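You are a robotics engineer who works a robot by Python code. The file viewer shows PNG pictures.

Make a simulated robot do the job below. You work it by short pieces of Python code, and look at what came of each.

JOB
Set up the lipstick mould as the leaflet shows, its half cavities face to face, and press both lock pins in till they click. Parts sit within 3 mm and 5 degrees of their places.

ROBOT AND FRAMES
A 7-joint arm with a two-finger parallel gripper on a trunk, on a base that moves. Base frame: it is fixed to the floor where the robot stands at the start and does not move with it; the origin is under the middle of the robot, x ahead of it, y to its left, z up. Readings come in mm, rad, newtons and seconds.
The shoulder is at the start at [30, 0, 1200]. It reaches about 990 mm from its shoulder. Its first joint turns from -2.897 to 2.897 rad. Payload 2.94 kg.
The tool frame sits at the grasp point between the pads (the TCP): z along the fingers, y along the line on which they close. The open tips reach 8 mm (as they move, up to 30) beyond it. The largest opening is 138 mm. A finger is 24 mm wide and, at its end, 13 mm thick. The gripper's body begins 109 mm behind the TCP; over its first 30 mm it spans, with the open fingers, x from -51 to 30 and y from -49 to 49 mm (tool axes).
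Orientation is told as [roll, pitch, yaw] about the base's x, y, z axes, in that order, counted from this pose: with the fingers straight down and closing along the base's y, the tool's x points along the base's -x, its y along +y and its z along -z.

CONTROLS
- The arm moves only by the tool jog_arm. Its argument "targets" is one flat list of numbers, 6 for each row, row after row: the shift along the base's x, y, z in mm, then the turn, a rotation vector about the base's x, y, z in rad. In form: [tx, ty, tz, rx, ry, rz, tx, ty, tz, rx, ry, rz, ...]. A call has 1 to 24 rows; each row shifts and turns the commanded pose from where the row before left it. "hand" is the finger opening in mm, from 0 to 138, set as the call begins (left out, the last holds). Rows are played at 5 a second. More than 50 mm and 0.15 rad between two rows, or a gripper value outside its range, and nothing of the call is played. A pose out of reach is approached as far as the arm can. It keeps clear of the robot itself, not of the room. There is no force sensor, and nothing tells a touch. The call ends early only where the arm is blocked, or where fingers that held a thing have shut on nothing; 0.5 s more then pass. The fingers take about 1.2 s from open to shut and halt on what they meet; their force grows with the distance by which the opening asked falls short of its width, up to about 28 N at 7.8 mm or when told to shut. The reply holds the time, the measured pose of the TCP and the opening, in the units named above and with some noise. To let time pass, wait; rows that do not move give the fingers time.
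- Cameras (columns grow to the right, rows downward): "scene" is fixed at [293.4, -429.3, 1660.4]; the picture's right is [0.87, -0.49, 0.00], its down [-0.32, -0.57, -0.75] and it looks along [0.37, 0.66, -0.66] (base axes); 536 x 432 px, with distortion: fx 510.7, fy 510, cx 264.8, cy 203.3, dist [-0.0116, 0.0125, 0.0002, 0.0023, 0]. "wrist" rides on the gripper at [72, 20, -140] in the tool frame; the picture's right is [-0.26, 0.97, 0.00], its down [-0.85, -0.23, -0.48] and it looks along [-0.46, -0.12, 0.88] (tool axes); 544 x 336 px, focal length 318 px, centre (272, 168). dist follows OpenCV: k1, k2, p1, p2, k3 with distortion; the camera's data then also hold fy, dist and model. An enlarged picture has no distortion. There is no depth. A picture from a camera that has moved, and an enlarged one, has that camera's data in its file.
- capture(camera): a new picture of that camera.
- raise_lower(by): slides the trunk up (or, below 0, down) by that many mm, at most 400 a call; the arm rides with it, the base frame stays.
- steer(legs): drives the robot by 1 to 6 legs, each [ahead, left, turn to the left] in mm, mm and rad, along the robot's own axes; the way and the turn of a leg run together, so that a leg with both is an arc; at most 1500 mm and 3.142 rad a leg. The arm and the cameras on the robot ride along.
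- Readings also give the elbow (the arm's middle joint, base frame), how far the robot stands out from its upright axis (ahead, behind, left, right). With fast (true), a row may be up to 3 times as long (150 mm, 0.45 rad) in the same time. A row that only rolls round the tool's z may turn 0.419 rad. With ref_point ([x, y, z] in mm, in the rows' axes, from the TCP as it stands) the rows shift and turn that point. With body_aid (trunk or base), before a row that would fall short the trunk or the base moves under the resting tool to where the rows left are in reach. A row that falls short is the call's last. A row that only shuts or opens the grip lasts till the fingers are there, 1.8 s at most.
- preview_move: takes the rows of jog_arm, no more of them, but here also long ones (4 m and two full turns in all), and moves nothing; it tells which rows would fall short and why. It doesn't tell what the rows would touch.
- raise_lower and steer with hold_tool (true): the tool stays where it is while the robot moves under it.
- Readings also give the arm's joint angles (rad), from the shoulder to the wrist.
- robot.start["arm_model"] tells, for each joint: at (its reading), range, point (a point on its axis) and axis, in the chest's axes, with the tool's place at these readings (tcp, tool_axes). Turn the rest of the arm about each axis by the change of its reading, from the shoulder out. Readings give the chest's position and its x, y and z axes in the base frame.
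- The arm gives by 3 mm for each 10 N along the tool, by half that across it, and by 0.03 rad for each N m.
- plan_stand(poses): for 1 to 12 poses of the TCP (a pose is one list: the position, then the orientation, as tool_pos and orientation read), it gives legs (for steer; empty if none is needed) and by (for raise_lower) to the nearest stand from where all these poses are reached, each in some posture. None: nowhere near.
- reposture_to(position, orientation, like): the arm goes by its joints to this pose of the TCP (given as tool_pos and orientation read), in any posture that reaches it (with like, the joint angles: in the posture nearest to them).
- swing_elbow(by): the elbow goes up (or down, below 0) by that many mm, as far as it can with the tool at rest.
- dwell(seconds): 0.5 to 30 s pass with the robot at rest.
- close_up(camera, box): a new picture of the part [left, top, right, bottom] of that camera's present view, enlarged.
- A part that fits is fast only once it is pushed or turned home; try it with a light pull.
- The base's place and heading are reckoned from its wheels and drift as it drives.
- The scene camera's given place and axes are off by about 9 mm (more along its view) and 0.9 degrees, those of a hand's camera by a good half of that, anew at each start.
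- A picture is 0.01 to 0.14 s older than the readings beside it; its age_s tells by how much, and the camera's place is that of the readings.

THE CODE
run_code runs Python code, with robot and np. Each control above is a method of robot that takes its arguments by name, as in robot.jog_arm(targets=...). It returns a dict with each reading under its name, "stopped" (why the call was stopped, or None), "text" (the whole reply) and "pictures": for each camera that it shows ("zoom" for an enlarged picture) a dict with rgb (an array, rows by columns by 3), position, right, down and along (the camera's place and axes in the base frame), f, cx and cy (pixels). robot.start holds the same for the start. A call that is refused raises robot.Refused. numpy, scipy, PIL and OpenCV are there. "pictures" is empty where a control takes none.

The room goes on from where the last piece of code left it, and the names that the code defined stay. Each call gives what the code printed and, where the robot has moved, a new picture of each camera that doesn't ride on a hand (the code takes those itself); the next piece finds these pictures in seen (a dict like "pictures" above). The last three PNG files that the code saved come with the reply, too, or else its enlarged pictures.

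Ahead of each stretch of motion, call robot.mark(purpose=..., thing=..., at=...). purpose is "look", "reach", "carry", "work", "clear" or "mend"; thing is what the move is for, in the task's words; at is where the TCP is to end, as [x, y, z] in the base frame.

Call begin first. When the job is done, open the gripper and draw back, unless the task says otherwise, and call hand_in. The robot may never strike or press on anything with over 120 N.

Request:
begin()

```text
The code runs in /workdir/runs/start0.
t: 0.0
tool_pos: [318.9, 292.4, 1178.7]
orientation: [0.0, 0.0, 0.0]
width: 138.1
joint angles: [-0.105, 0.15, 0.757, 1.852, -0.112, 1.182, 0.897]
elbow: [104.1, 31.8, 1553.7]
trunk travel left (down, up): [-421.0, 33.0]
robot x, y, heading: [0.7, 3.0, -0.003]
stands out: [370.0, 283.0, 386.0, 283.0]
chest position: [0.0, 0.9, 1200.2]
chest axes: [[1.0, 0.0, 0.0], [0.0, 1.0, 0.0], [0.0, 0.0, 1.0]]
at 0 s; pictures: scene
```

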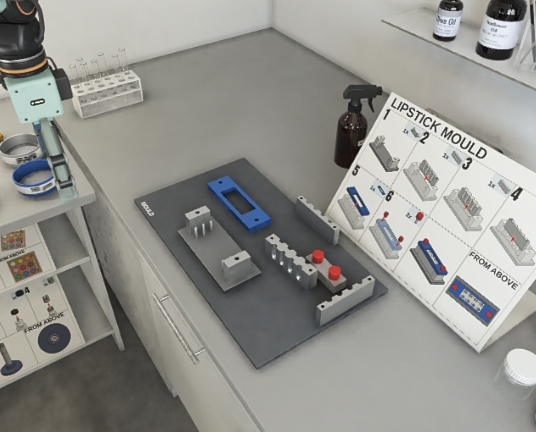

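```python
from PIL import Image
import cv2
def save(p,name):
    Image.fromarray(np.asarray(p['rgb']).astype('uint8')).save(name)
print(robot.start.keys()); print(robot.start['arm_model'])
r=robot.close_up(camera='scene',box=[325,80,536,360]); Z1=r['pictures']['zoom']; save(Z1,'leaf.png'); print(r['text'])
r=robot.close_up(camera='scene',box=[165,165,395,345]); Z2=r['pictures']['zoom']; save(Z2,'parts.png')
print({k:v for k,v in Z2.items() if k!='rgb'},Z2['rgb'].shape)
print({k:v for k,v in robot.start['pictures']['scene'].items() if k!='rgb'})
```

```text
dict_keys(['stopped', 'text', 't', 'tool_pos', 'orientation', 'width', 'joint angles', 'elbow', 'trunk travel left (down, up)', 'robot x, y, heading', 'stands out', 'chest position', 'chest axes', 'pictures', 'arm_model'])
{'at': [-0.1042, 0.15045, 0.75677, 1.85214, -0.11135, 1.18159, 0.8978], 'range': [[-2.86234, 2.86234], [-1.46608, 2.05949], [-2.56563, 2.56563], [0.03491, 2.56563], [-2.86234, 2.86234], [-2.00713, 2.00713], [-3.00197, 3.00197]], 'point': [[30.0, 0.0, -140.0], [30.0, 0.0, 0.0], [46.1, 1.7, 106.8], [105.7, 31.5, 352.2], [181.3, 120.3, 341.2], [318.6, 292.5, 250.9], [318.6, 292.5, 180.9]], 'axis': [[0.0, 0.0, -1.0], [-0.1041, 0.9946, 0.0], [0.1491, 0.0156, 0.9887], [-0.7508, 0.6524, 0.1029], [0.5768, 0.7236, -0.3792], [-0.7819, 0.6233, 0.0], [0.0001, 0.0002, -1.0]], 'slides': [False, False, False, False, False, False, False], 'tcp': [318.6, 292.6, -21.1], 'tool_axes': [[-1.0, 0.0, -0.0001], [0.0, 1.0, 0.0002], [0.0001, 0.0002, -1.0]]}
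1.55 times; it has an f, cx and cy of its own
{'position': array([ 293.4, -429.3, 1660.4]), 'right': array([ 0.8701, -0.4928,  0.    ]), 'down': array([-0.3236, -0.5713, -0.7543]), 'along': array([ 0.3717,  0.6563, -0.6566]), 'f': 1188.8, 'cx': 233.0, 'cy': 96.1, 'age_s': 0.023} (434, 536, 3)
{'position': array([ 293.4, -429.3, 1660.4]), 'right': array([ 0.8701, -0.4928,  0.    ]), 'down': array([-0.3236, -0.5713, -0.7543]), 'along': array([ 0.3717,  0.6563, -0.6566]), 'f': 510.7, 'cx': 264.8, 'cy': 203.3, 'fy': 510.0, 'dist': array([-0.0116,  0.0125,  0.0002,  0.0023,  0.    ]), 'model': 'radial', 'age_s': 0.023}
at 0 s; pictures: leaf.png, parts.png
```

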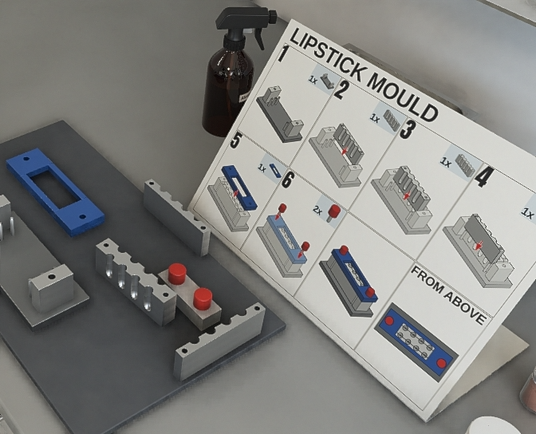

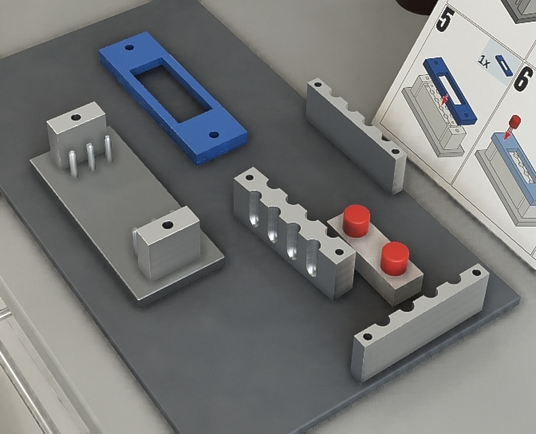

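```python
def zoom(box,name,cam='scene',sc=2):
    z=robot.close_up(camera=cam,box=box)['pictures']['zoom']
    im=Image.fromarray(np.asarray(z['rgb']).astype('uint8'))
    im.resize((im.width*sc,im.height*sc),Image.BICUBIC).save(name)
    return z
zoom([362,110,452,205],'a.png')
zoom([435,150,536,270],'b.png')
zoom([330,175,430,265],'c.png')
```

```text
at 0 s; pictures: a.png, b.png, c.png
```

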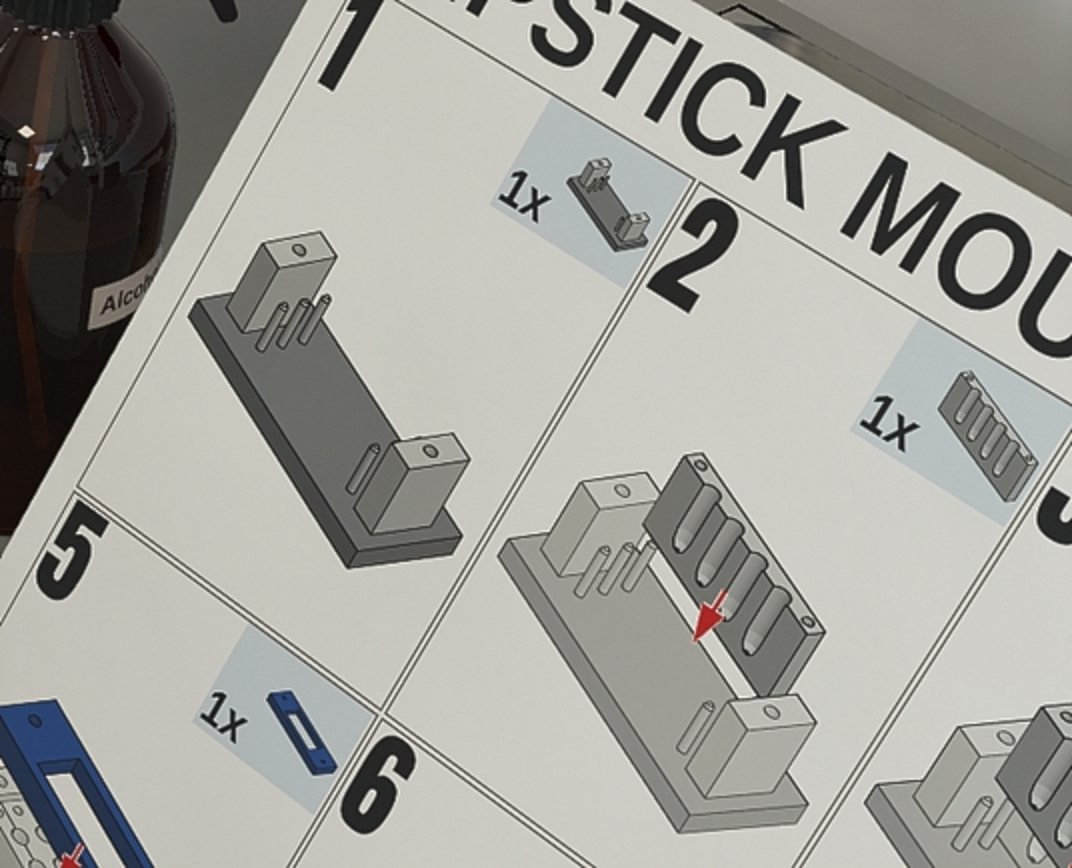

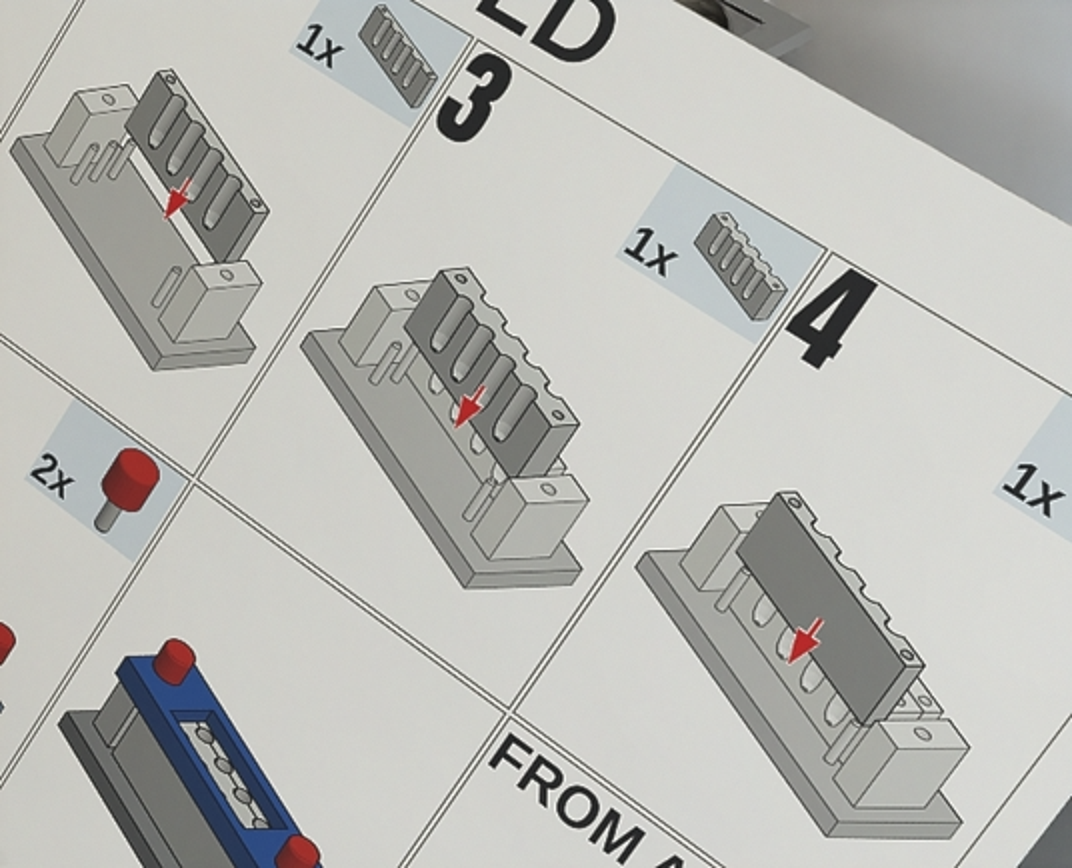

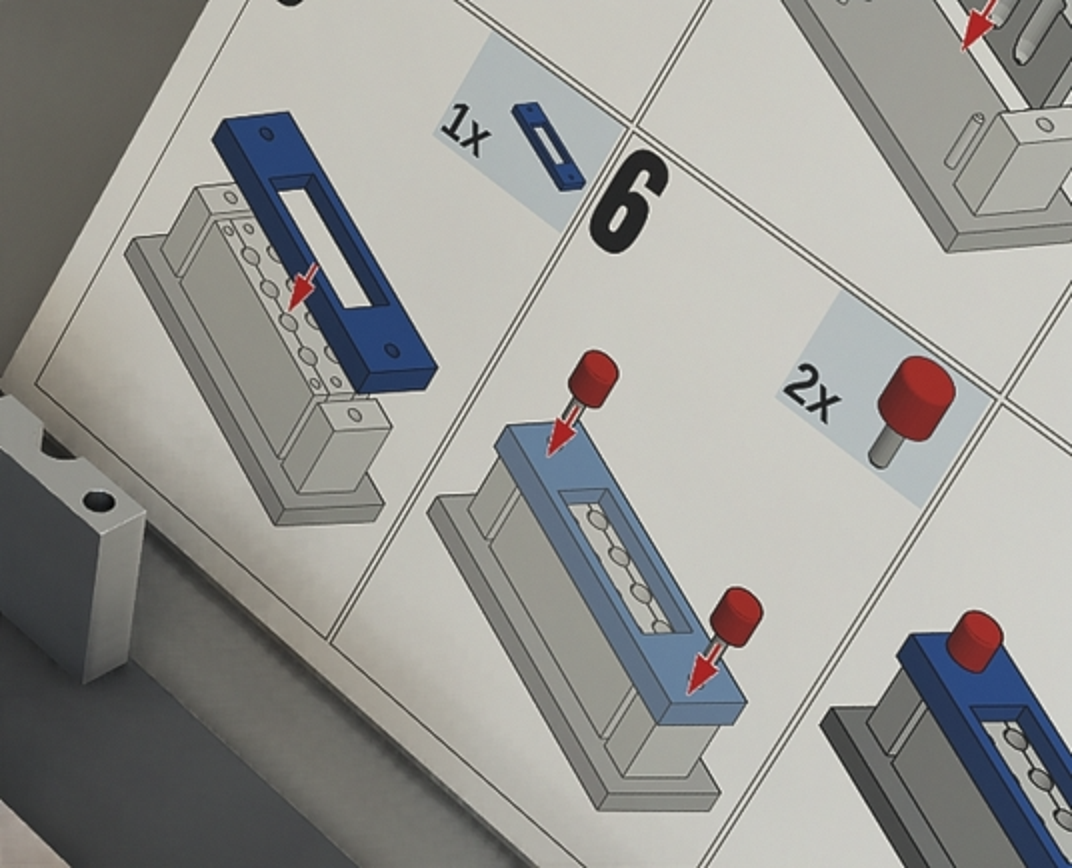

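```python
zoom([405,230,510,335],'a.png')
zb=zoom([170,200,270,295],'b.png')
zc=zoom([258,222,358,302],'c.png')
```

```text
at 0 s; pictures: a.png, b.png, c.png
```

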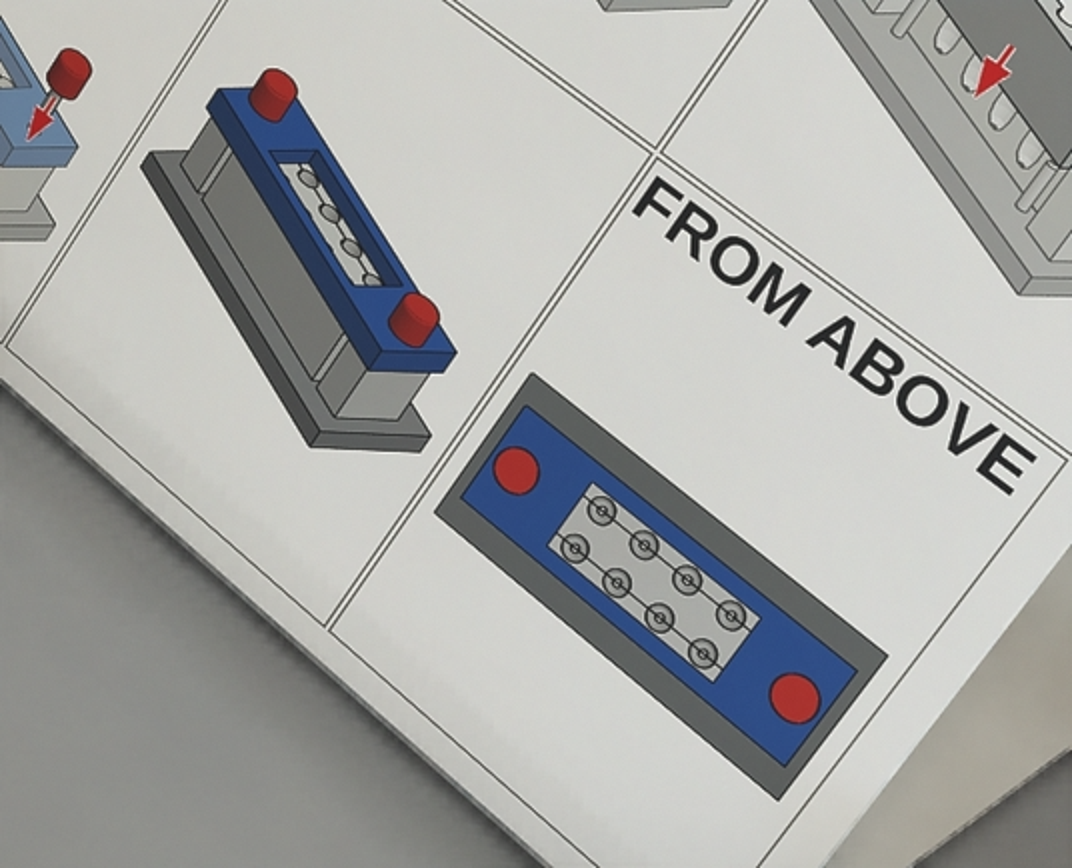

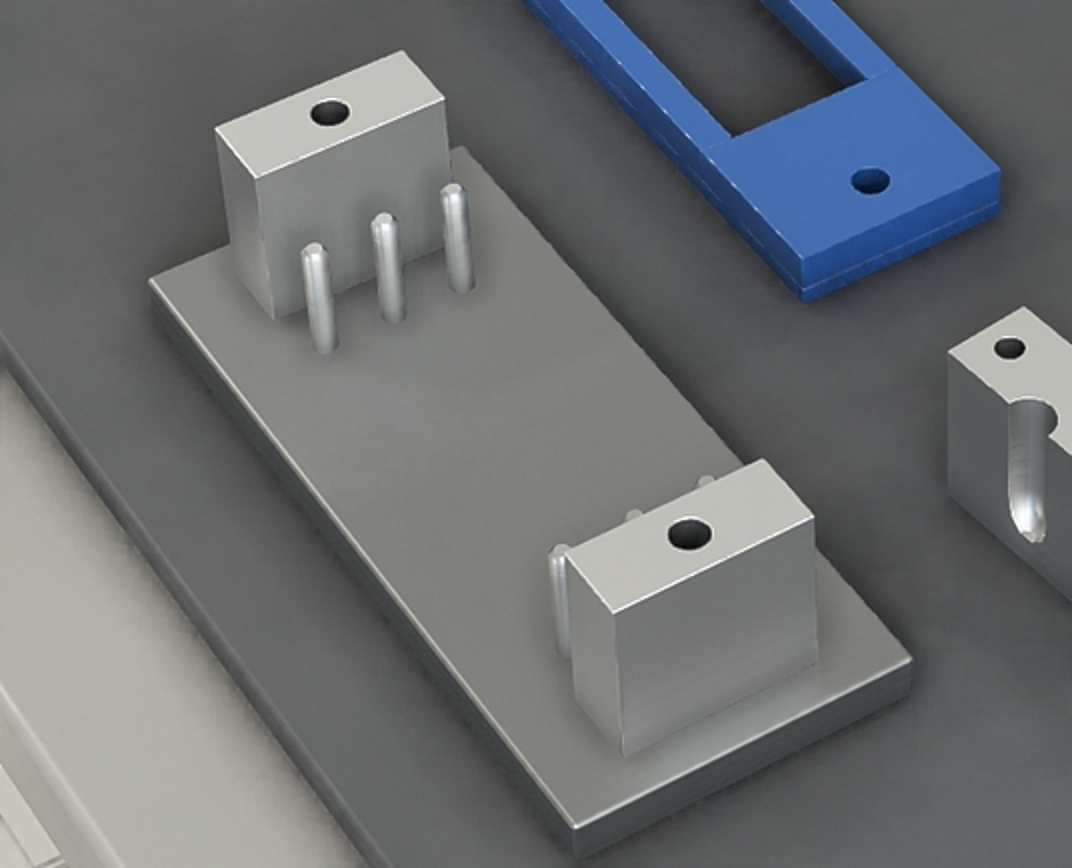

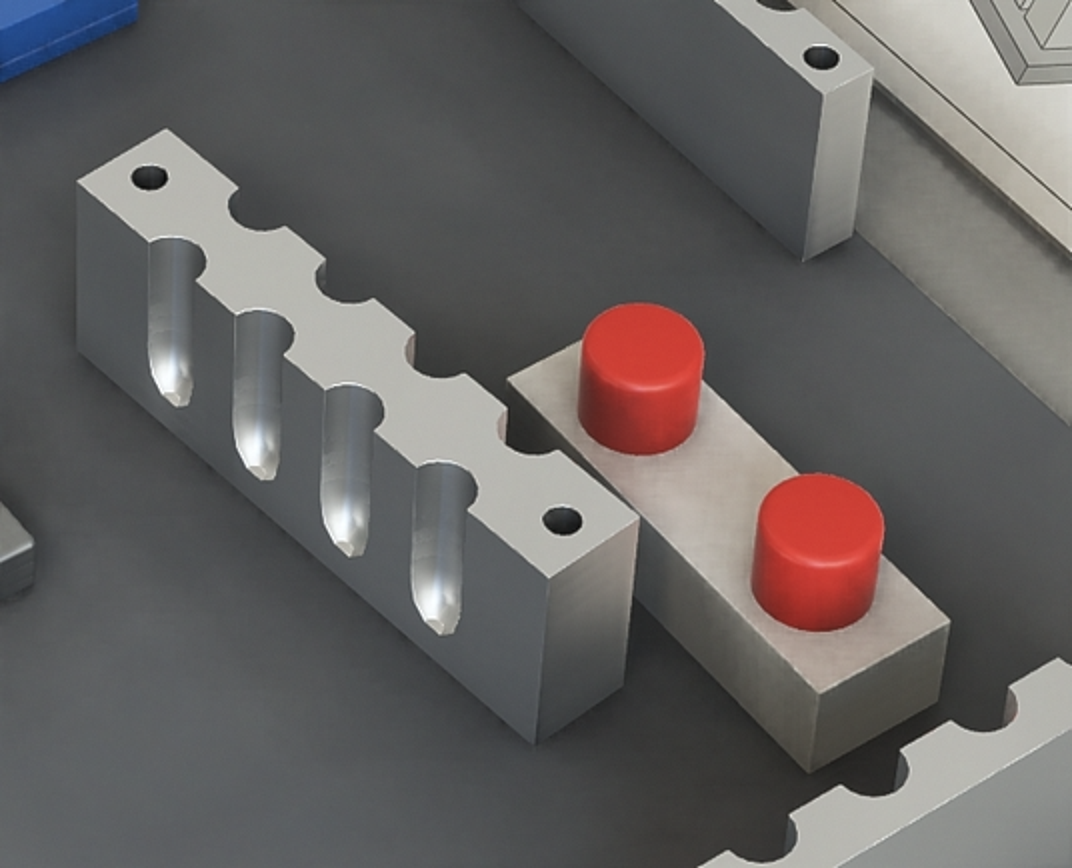

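```python
zd=zoom([195,165,285,240],'a.png')
ze=zoom([272,180,362,255],'b.png')
zf=zoom([300,262,390,337],'c.png')
```

```text
at 0 s; pictures: a.png, b.png, c.png
```

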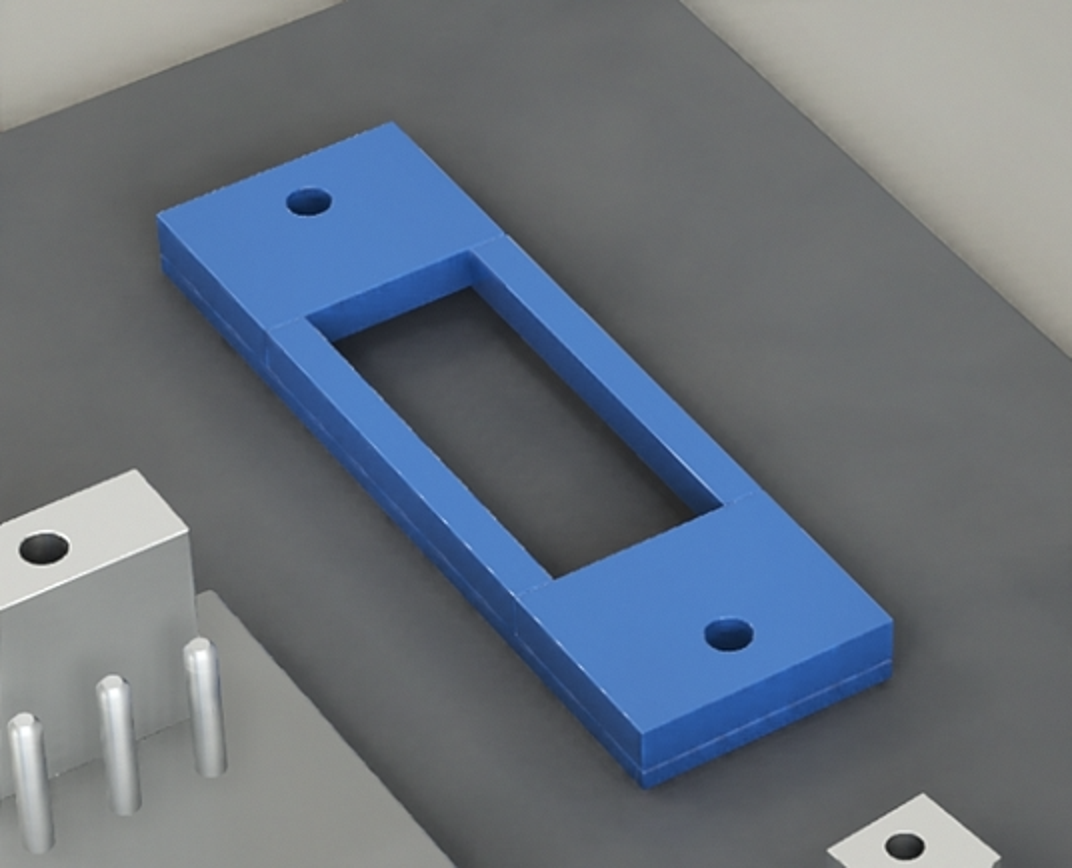

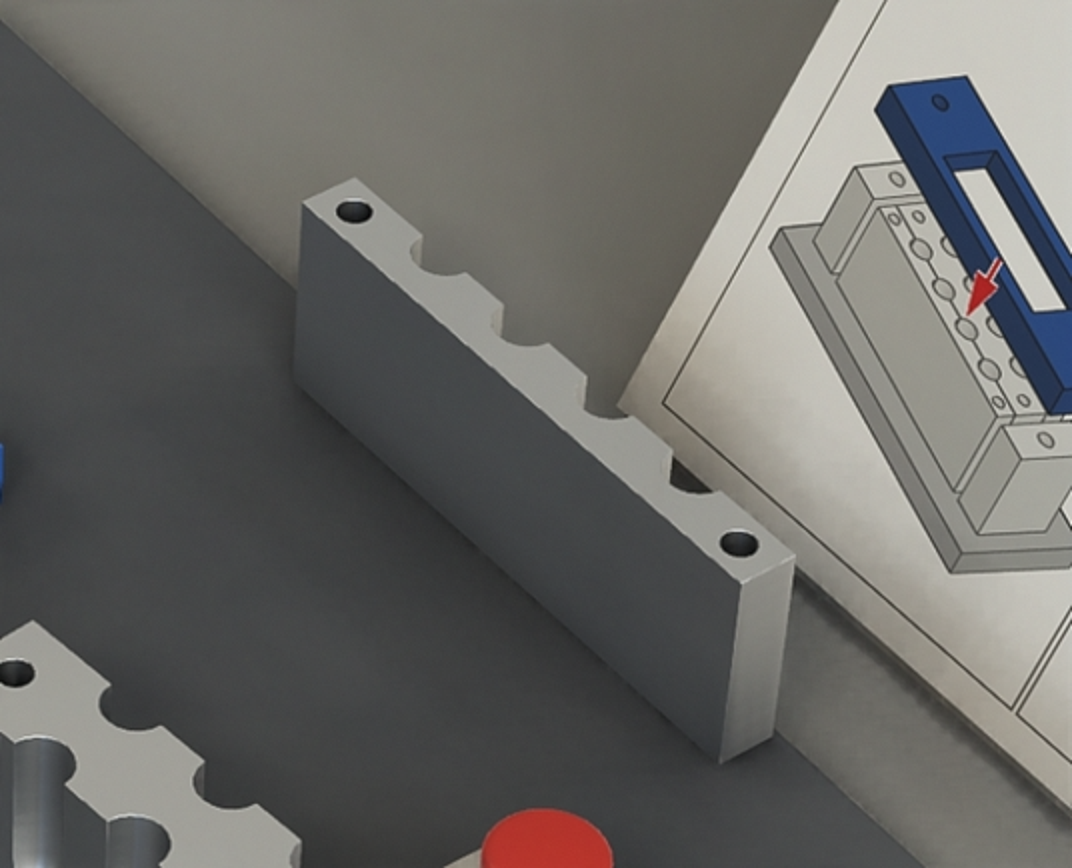

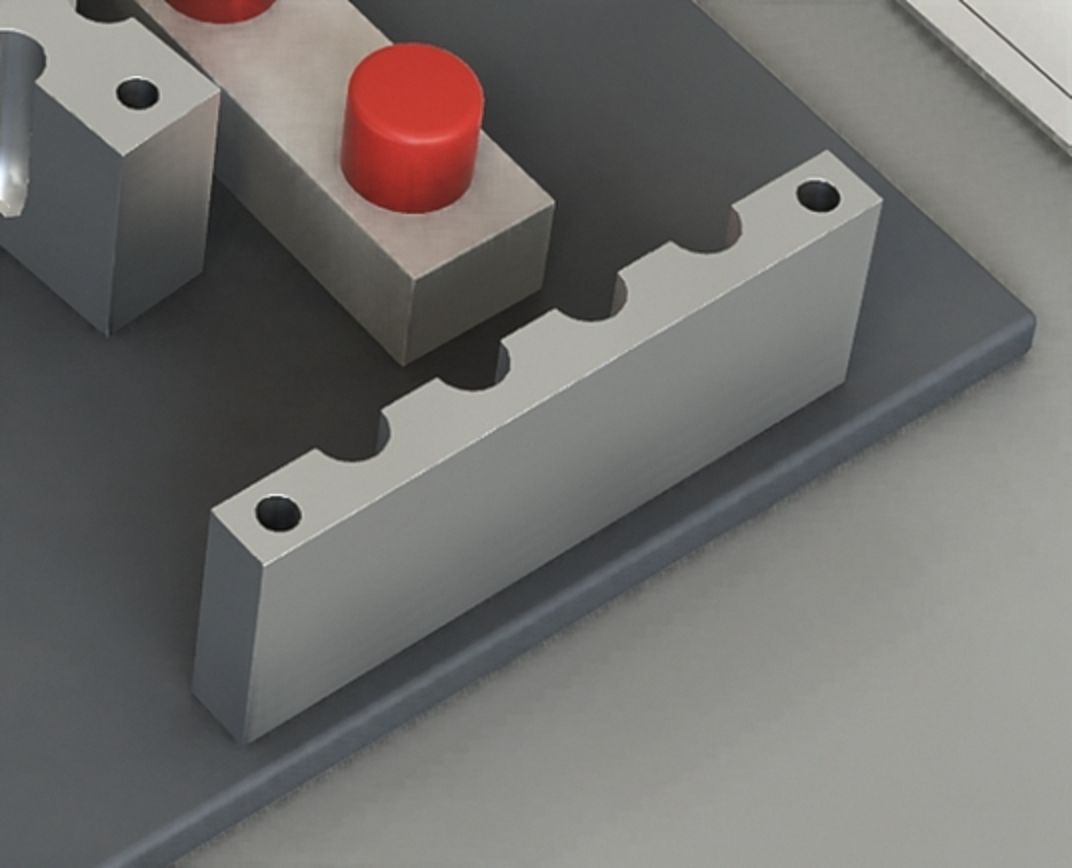

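```python
w0=robot.capture(camera='wrist'); print(w0['text']); W0=w0['pictures']['wrist']; print({k:v for k,v in W0.items() if k!='rgb'})
def big(p,name,sc=2):
    im=Image.fromarray(np.asarray(p['rgb']).astype('uint8'))
    im.resize((im.width*sc,im.height*sc),Image.BICUBIC).save(name)
big(W0,'a.png'); big(robot.start['pictures']['scene'],'b.png')
for z in (zb,zc,zd,ze,zf): print({k:v for k,v in z.items() if k!='rgb'},z['rgb'].shape)
```

```text
taken
{'position': array([ 246.4,  311.6, 1318.6]), 'right': array([ 2.612e-01,  9.653e-01, -6.000e-04]), 'down': array([ 0.8491, -0.2294,  0.4759]), 'along': array([ 0.4592, -0.1248, -0.8796]), 'f': 317.5, 'cx': 272.0, 'cy': 168.0, 'age_s': 0.044}
{'position': array([ 293.4, -429.3, 1660.4]), 'right': array([ 0.8701, -0.4928,  0.    ]), 'down': array([-0.3236, -0.5713, -0.7543]), 'along': array([ 0.3717,  0.6563, -0.6566]), 'f': 2326.7, 'cx': 472.5, 'cy': 15.0, 'age_s': 0.023} (434, 536, 3)
{'position': array([ 293.4, -429.3, 1660.4]), 'right': array([ 0.8701, -0.4928,  0.    ]), 'down': array([-0.3236, -0.5713, -0.7543]), 'along': array([ 0.3717,  0.6563, -0.6566]), 'f': 2737.6, 'cx': 36.7, 'cy': -98.4, 'age_s': 0.023} (434, 536, 3)
{'position': array([ 293.4, -429.3, 1660.4]), 'right': array([ 0.8701, -0.4928,  0.    ]), 'down': array([-0.3236, -0.5713, -0.7543]), 'along': array([ 0.3717,  0.6563, -0.6566]), 'f': 2945.7, 'cx': 411.2, 'cy': 221.5, 'age_s': 0.023} (434, 536, 3)
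{'position': array([ 293.4, -429.3, 1660.4]), 'right': array([ 0.8701, -0.4928,  0.    ]), 'down': array([-0.3236, -0.5713, -0.7543]), 'along': array([ 0.3717,  0.6563, -0.6566]), 'f': 2952.3, 'cx': -33.6, 'cy': 134.7, 'age_s': 0.023} (434, 536, 3)
{'position': array([ 293.4, -429.3, 1660.4]), 'right': array([ 0.8701, -0.4928,  0.    ]), 'down': array([-0.3236, -0.5713, -0.7543]), 'along': array([ 0.3717,  0.6563, -0.6566]), 'f': 2949.0, 'cx': -194.6, 'cy': -339.5, 'age_s': 0.023} (434, 536, 3)
at 0 s; pictures: a.png, b.png
```

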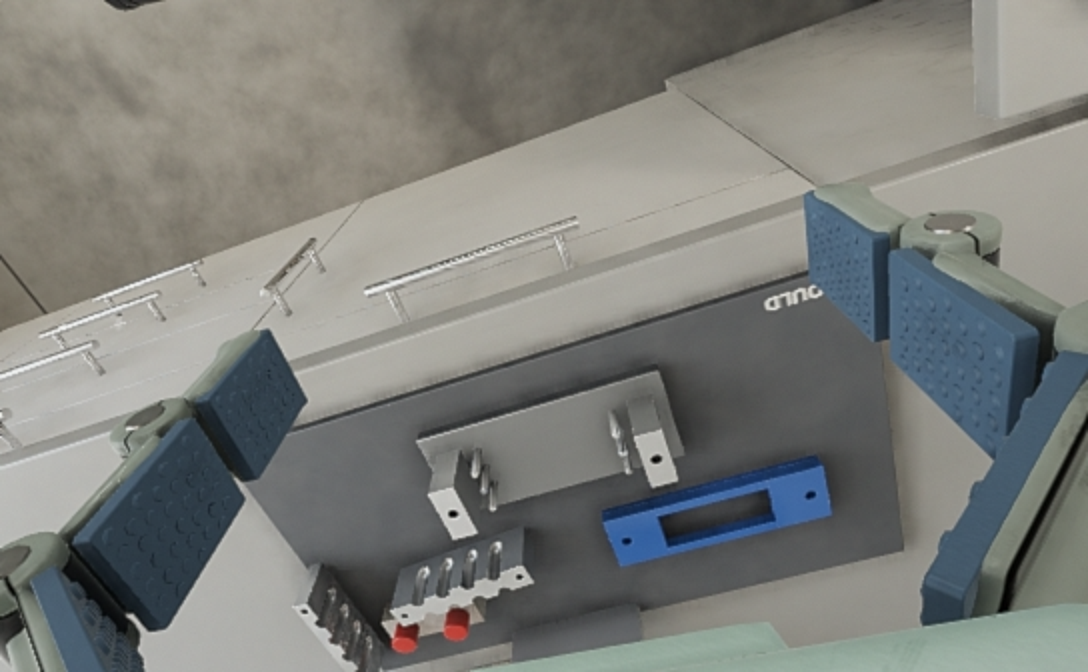

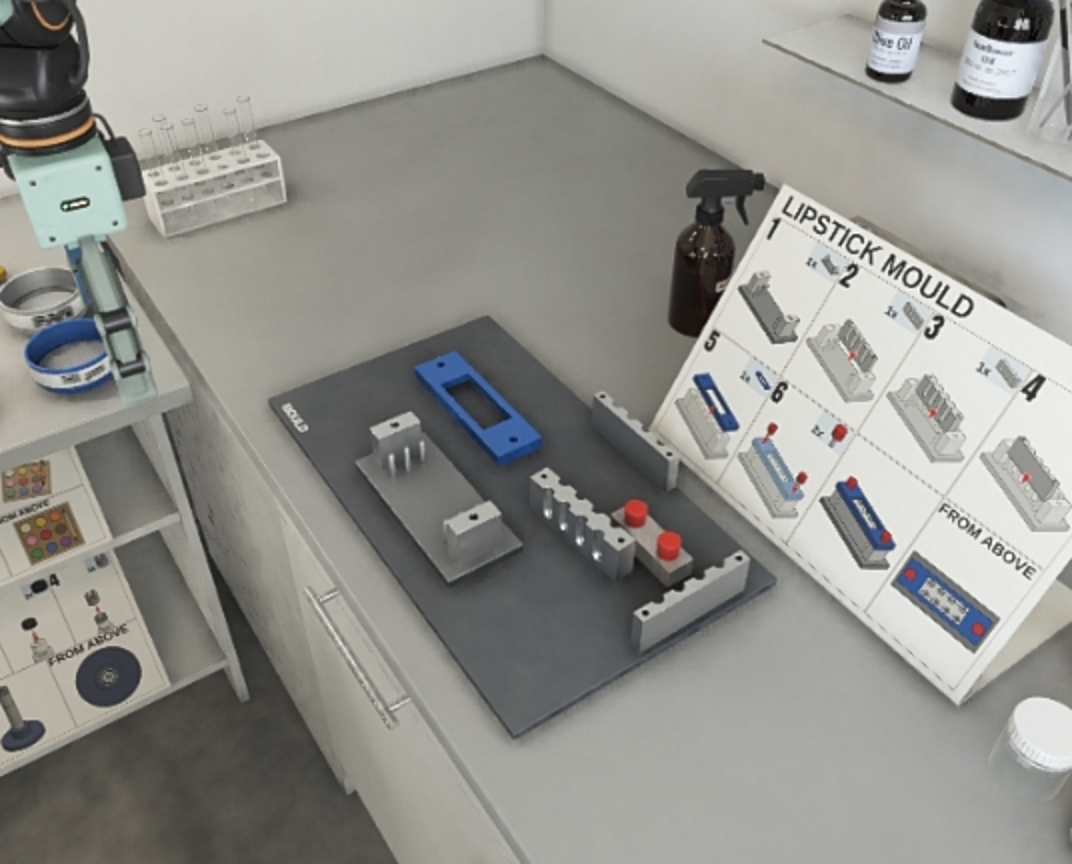

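```python
wa=zoom([200,175,350,275],'a.png',cam='wrist')
wb=zoom([290,215,425,295],'b.png',cam='wrist')
wc=zoom([140,250,275,336],'c.png',cam='wrist')
for z in (wa,wb,wc): print({k:v for k,v in z.items() if k!='rgb'},z['rgb'].shape)
r=robot.capture(camera='wrist'); print(r.keys())
```

```text
{'position': array([ 246.4,  311.6, 1318.6]), 'right': array([ 2.612e-01,  9.653e-01, -6.000e-04]), 'down': array([ 0.8491, -0.2294,  0.4759]), 'along': array([ 0.4592, -0.1248, -0.8796]), 'f': 1066.7, 'cx': 261.9, 'cy': -23.5, 'age_s': 0.044} (336, 544, 3)
{'position': array([ 246.4,  311.6, 1318.6]), 'right': array([ 2.612e-01,  9.653e-01, -6.000e-04]), 'down': array([ 0.8491, -0.2294,  0.4759]), 'along': array([ 0.4592, -0.1248, -0.8796]), 'f': 1279.2, 'cx': -72.5, 'cy': -182.6, 'age_s': 0.044} (336, 544, 3)
{'position': array([ 246.4,  311.6, 1318.6]), 'right': array([ 2.612e-01,  9.653e-01, -6.000e-04]), 'down': array([ 0.8491, -0.2294,  0.4759]), 'along': array([ 0.4592, -0.1248, -0.8796]), 'f': 1240.3, 'cx': 524.0, 'cy': -320.4, 'age_s': 0.044} (336, 544, 3)
dict_keys(['stopped', 'text', 'taken', 'pictures'])
at 0 s; pictures: a.png, b.png, c.png
```

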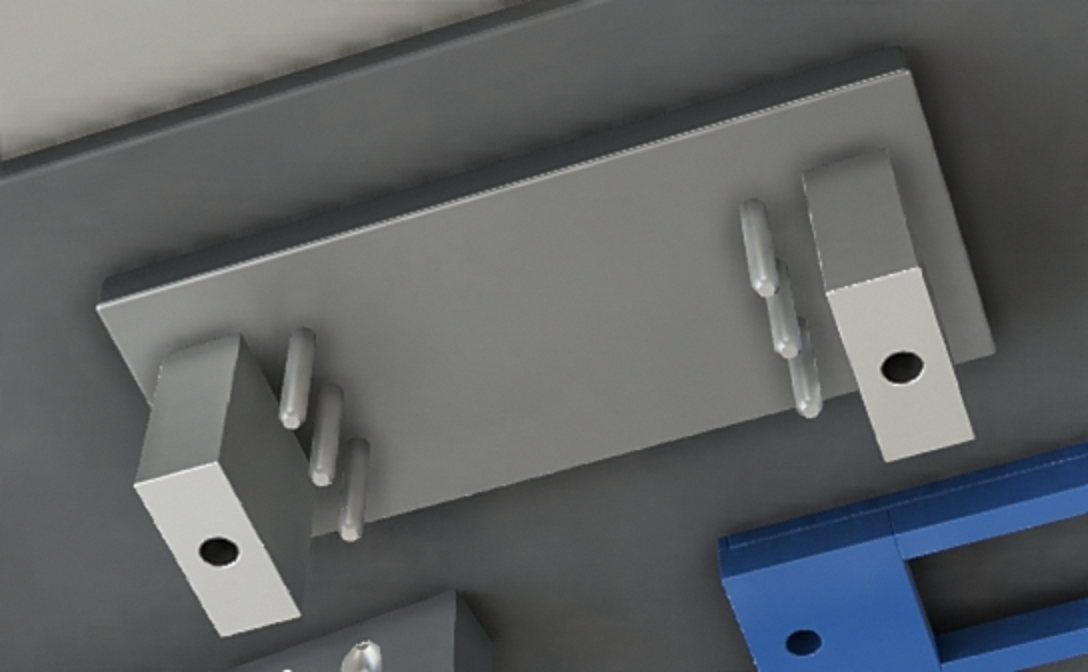

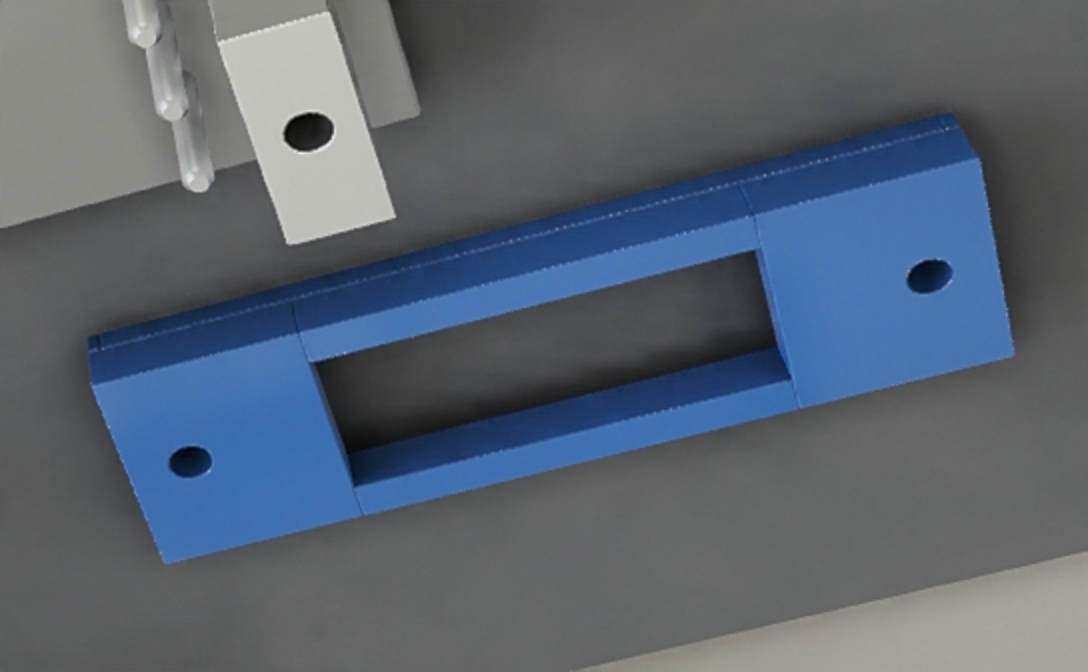

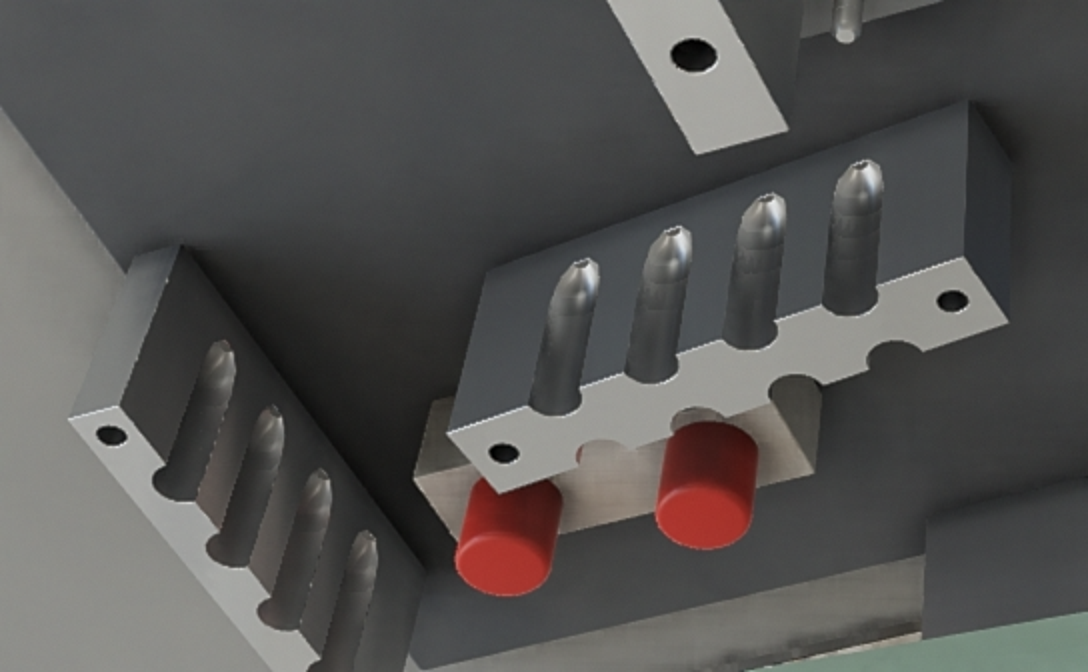

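```python
from scipy.spatial.transform import Rotation as Rot
from scipy.optimize import least_squares
np.set_printoptions(precision=2,suppress=True,linewidth=150)
def camR(p):
    R=np.array([p['right'],p['down'],p['along']],float).T
    u,s,vt=np.linalg.svd(R); return u@vt
def nrm(p,uv,sc=2): return np.array([(uv[0]/sc-p['cx'])/p['f'],(uv[1]/sc-p['cy'])/p['f'],1.])
def ray(p,uv,sc=2):
    d=camR(p)@nrm(p,uv,sc); return np.array(p['position'],float),d/np.linalg.norm(d)
def tri(rs):
    A=np.zeros((3,3));b=np.zeros(3)
    for o,d in rs:
        M=np.eye(3)-np.outer(d,d);A+=M;b+=M@o
    X=np.linalg.solve(A,b)
    return X,[np.linalg.norm(np.cross(X-o,d)) for o,d in rs]
def onz(p,uv,z,sc=2):
    o,d=ray(p,uv,sc); return o+d*(z-o[2])/d[2]
O={}
O['zb']=(zb,dict(Lmp=(216,130),Lpp=(403,51),Lpm=(445,98),Lmm=(257,177),Lh=(330,112),Rmp=(566,555),Rpp=(763,459),Rpm=(815,515),Rmm=(614,613),Rh=(689.5,534),
 Bmp=(149,281),Bpp=(463,146),Bpm=(913,659),Bmm=(576,827),rL0=(314,248),rL1=(384,218),rL2=(453,189),rR0=(560,549),rR1=(634,514),rR2=(707,480)))
O['wa']=(wa,dict(Lmm=(827,293),Lmp=(920,267),Lpp=(975,438),Lpm=(886,462),Lh=(902,368),Rmm=(135,485),Rmp=(218,461),Rpp=(301,615),Rpm=(221,637),Rh=(219,552),
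 Bmm=(97,306),Bmp=(909,69),Bpp=(996,352),rL0=(767,289),rL1=(789,351),rL2=(810,410),rR0=(291,422),rR1=(321,480),rR2=(350,535)))
O['zd']=(zd,dict(Tmp=(158,215),Tpp=(393,122),Tpm=(893,620),Tmm=(642,734),ThL=(309,201),ThR=(729,634),Tmm_b=(644,789),Tpm_b=(891,677)))
O['wb']=(wb,dict(Tmm=(93,385),Tmp=(980,158),Tpp=(1015,355),Tpm=(166,564),ThL=(929.5,276),ThR=(190.5,462),Tmm_b=(89,337),Tmp_b=(952,113)))
O['zc']=(zc,dict(Mmp=(78,181),Mpp=(166,128),Mpm=(639,517),Mmm=(549,578),MhL=(149.5,177.5),MhR=(562,520.5),Mmm_b=(536,744),Mpm_b=(623,686),Mmp_b=(78,350),P1=(643,346),P2=(821,520),Hmp=(507,380),Hpm=(950,621),Hmm=(818,694),Hmm_b=(808,772)))
O['wc']=(wc,dict(Mmm=(447,433),Mmp=(964,257),Mpp=(1009,321),Mpm=(499,493),MhL=(953,301),MhR=(504,453.5),Mmp_b=(968,100),Mmm_b=(487,271),P1=(705,517),P2=(503,566),Hmm=(414,478),Hpp=(814,473),Amm=(69,418),Amp=(119,405),Ah0=(111.5,435.5),Amp_b=(182,245)))
O['zf']=(zf,dict(Amp=(212,511),Amm=(264,565),Apm=(882,200),App=(828,151),Ah0=(278.5,513.5),Ah1=(818,196),Amm_b=(245,745),Amp_b=(193,692),Apm_b=(845,381)))
O['ze']=(ze,dict(Cmp=(303,203),Cpp=(356,178),Cpm=(795,555),Cmm=(741,584),ChL=(354,211),ChR=(739,544),Cmm_b=(720,764),Cpm_b=(773,735),Cmp_b=(294,382)))
names=sorted({n for k in O for n in O[k][1]})
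X0={}
for n in names:
    rs=[ray(p,d[n]) for p,d in O.values() if n in d]
    if len(rs)>1:
        X,e=tri(rs);X0[n]=X;print(n,X,np.array(e))
```

```text
Ah0 [644.21  -7.56 954.38] [2.31 2.31]
Amm [636.98 -14.21 954.22] [2.46 2.46]
Amp [636.09  -2.08 953.95] [2.34 2.34]
Amp_b [636.18  -2.08 909.67] [2.2 2.2]
Bmm [524.07 133.59 917.73] [3.08 3.08]
Bmp [511.52 329.88 912.82] [2.21 2.21]
Bpp [594.42 335.68 913.59] [1.48 1.48]
Hmm [701.2   34.26 930.72] [1.64 1.64]
Lh [554.25 312.94 959.86] [1.74 1.74]
Lmm [531.27 301.42 959.37] [2.13 2.13]
Lmp [530.   321.41 958.51] [1.83 1.83]
Lpm [578.97 304.74 959.83] [1.48 1.48]
Lpp [577.75 324.77 959.22] [1.41 1.41]
MhL [654.23 180.86 951.05] [1.45 1.45]
MhR [672.61  72.58 953.22] [1.69 1.69]
Mmm [663.45  62.85 953.11] [1.89 1.89]
Mmm_b [663.56  62.92 908.89] [2.19 2.19]
Mmp [642.48 186.7  950.79] [1.5 1.5]
Mmp_b [642.2  186.35 906.38] [1.58 1.58]
Mpm [684.55  66.77 953.26] [1.64 1.64]
Mpp [663.45 190.65 950.86] [1.46 1.46]
P1 [711.87 104.85 946.67] [1.24 1.24]
P2 [714.76  54.79 947.82] [1.34 1.34]
Rh [563.93 155.85 963.21] [2.29 2.29]
Rmm [540.92 144.38 962.98] [2.55 2.55]
Rmp [539.81 163.89 962.09] [2.5 2.5]
Rpm [588.59 147.8  963.38] [2.19 2.19]
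Rpp [587.11 167.46 962.84] [2.03 2.03]
ThL [660.77 429.97 916.09] [0.5 0.5]
ThR [670.32 272.08 919.39] [1.09 1.09]
Tmm [643.69 256.71 919.01] [1.35 1.35]
Tmm_b [643.89 256.97 904.75] [1.37 1.37]
Tmp [632.9  442.34 914.82] [0.53 0.53]
Tpm [698.77 260.56 919.59] [0.79 0.79]
Tpp [687.64 445.77 915.72] [0.1 0.1]
rL0 [537.91 288.57 945.25] [2.15 2.15]
rL1 [555.55 289.69 945.44] [1.97 1.97]
rL2 [573.13 290.8  945.44] [1.83 1.83]
rR0 [544.42 177.76 948.32] [2.46 2.46]
rR1 [562.27 179.06 948.35] [2.3 2.3]
rR2 [580.1  180.37 948.15] [2.23 2.23]
at 0 s; pictures: none, as the robot has not moved
```

```python
zg=zoom([0,110,110,210],'a.png')
wf1=zoom([380,70,520,190],'b.png',cam='wrist')
wf2=zoom([30,150,180,270],'c.png',cam='wrist')
```

```text
at 0 s; pictures: a.png, b.png, c.png
```

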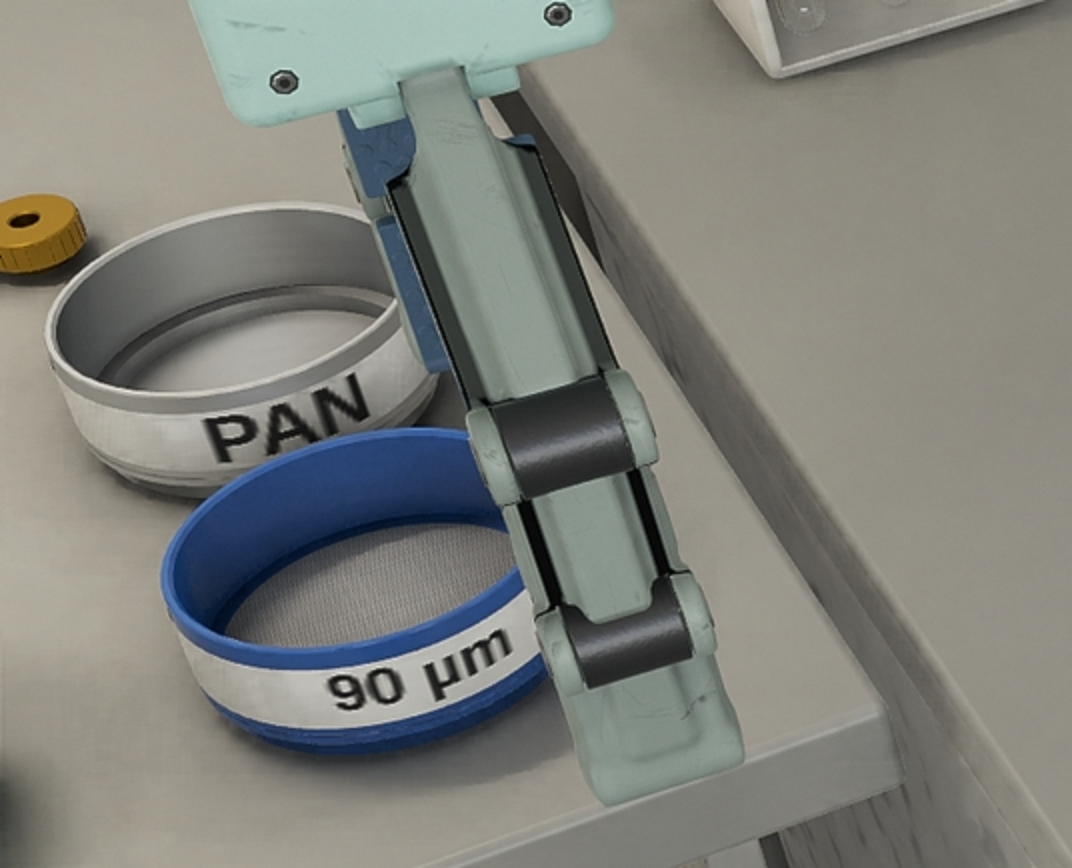

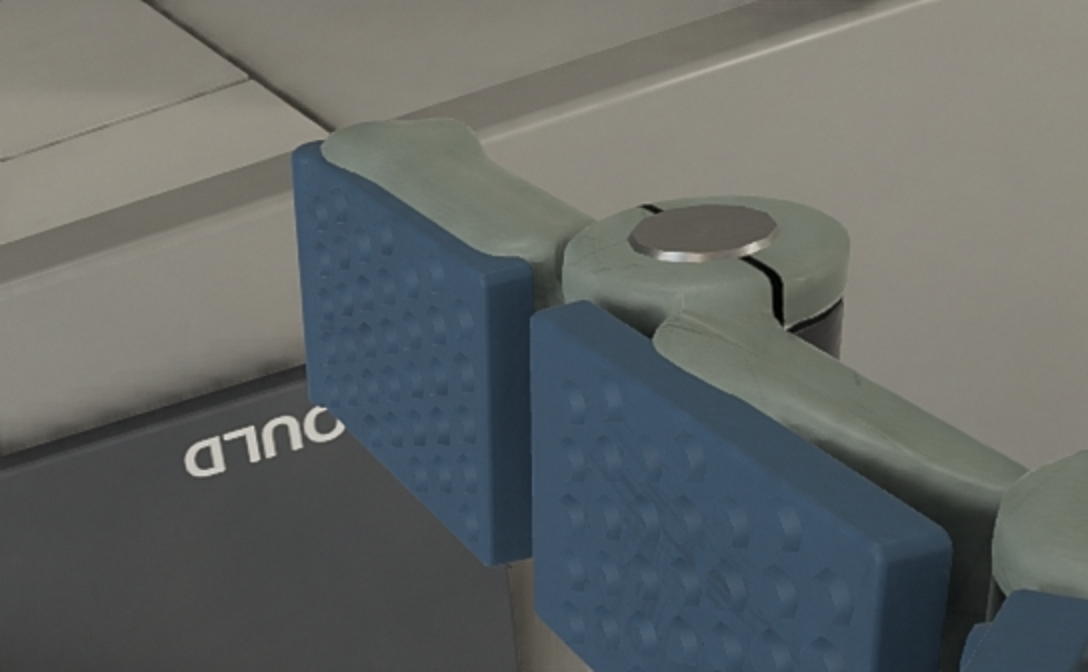

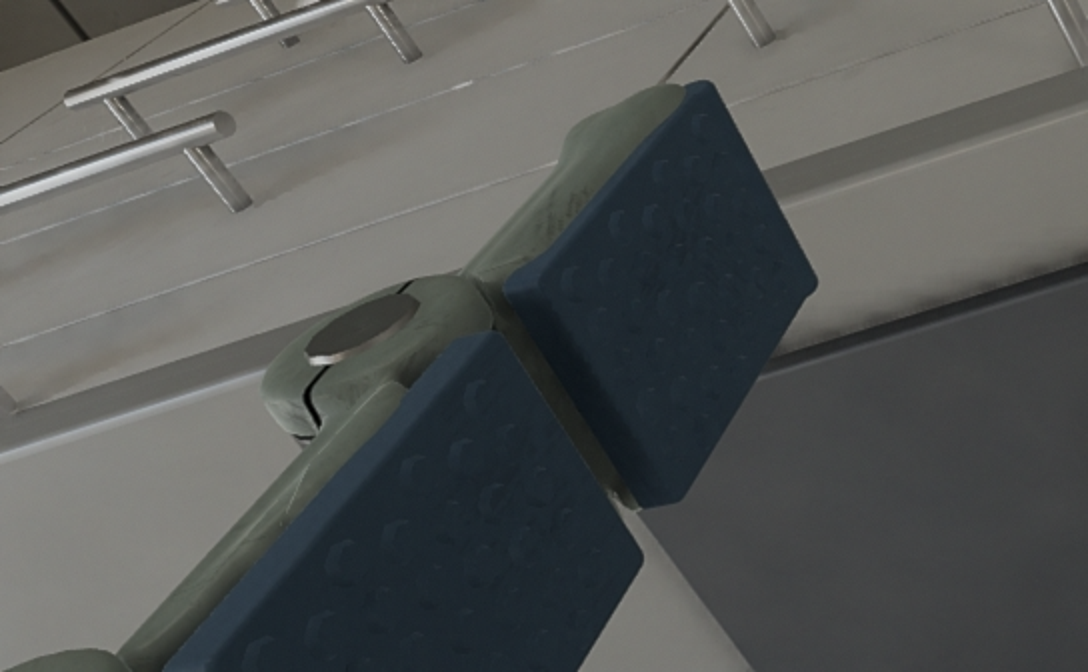

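```python
print(robot.start['tool_pos'],robot.start['orientation'],repr(robot.start['orientation'][0]))
R0=np.diag([-1.,1,-1])
def toolR(o): return Rot.from_euler('xyz',o).as_matrix()@R0
for i in range(4):
    p=robot.capture(camera='wrist')['pictures']['wrist']; print(p['position'].tolist(),p['right'].tolist(),p['along'].tolist(),p['age_s'])
Rt=toolR(robot.start['orientation']);tt=np.array(robot.start['tool_pos'])
def ony(p,uv,y,Rt,tt,sc=2):
    o,d=ray(p,uv,sc);o=Rt.T@(o-tt);d=Rt.T@d;return o+d*(y-o[1])/d[1]
for uv in [(291,150),(308,402),(486,276),(488,567)]: print(ony(wf1,uv,69,Rt,tt))
for uv in [(712,80),(820,285),(543,283),(681,502)]: print(ony(wf2,uv,-69,Rt,tt))
print(Rt.T@(W0['position']-tt), (Rt.T@camR(W0)).T.tolist())
for n in ['Cmp','Cpp','Cpm','Cmm','ChL','ChR']: print(n,onz(ze,O['ze'][1][n],952))
for n in ['Ah0','Ah1']: print(n,onz(zf,O['zf'][1][n],954))
S0=robot.start['pictures']['scene']
print(onz(S0,(648,432),900),onz(S0,(958,706),902))
```

```text
[318.9, 292.4, 1178.7] [0.0, 0.0, 0.0] 0.0
[246.4, 311.6, 1318.6] [0.2612, 0.9653, -0.0006] [0.4592, -0.1248, -0.8796] 0.044
[246.4, 311.6, 1318.6] [0.2612, 0.9653, -0.0006] [0.4592, -0.1248, -0.8796] 0.044
[246.4, 311.6, 1318.6] [0.2612, 0.9653, -0.0006] [0.4592, -0.1248, -0.8796] 0.044
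[246.4, 311.6, 1318.6] [0.2612, 0.9653, -0.0006] [0.4592, -0.1248, -0.8796] 0.044
[14.25 69.   13.16]
[-10.86  69.    13.86]
[ 16.19  69.   -24.33]
[ -7.83  69.   -23.43]
[ 17.39 -69.     4.98]
[ -5.92 -69.     4.63]
[ 17.61 -69.   -28.36]
[ -4.65 -69.   -28.29]
[  72.5   19.2 -139.9] [[-0.2611704996902328, 0.9652924912336908, 0.0006135628806956991], [-0.8490750744037675, -0.22942413592382088, -0.4758530065911571], [-0.45919656805968145, -0.12479972845909044, 0.8795246100358687]]
Cmp [763.3  261.32 952.  ]
Cpp [775.71 262.54 952.  ]
Cpm [787.21 139.73 952.  ]
Cmm [774.87 138.43 952.  ]
ChL [770.29 254.75 952.  ]
ChR [780.37 146.76 952.  ]
Ah0 [646.82  -5.85 954.  ]
Ah1 [754.66   3.36 954.  ]
[816.44 229.35 900.  ] [ 847.99 -185.5   902.  ]
at 0 s; pictures: none, as the robot has not moved
```

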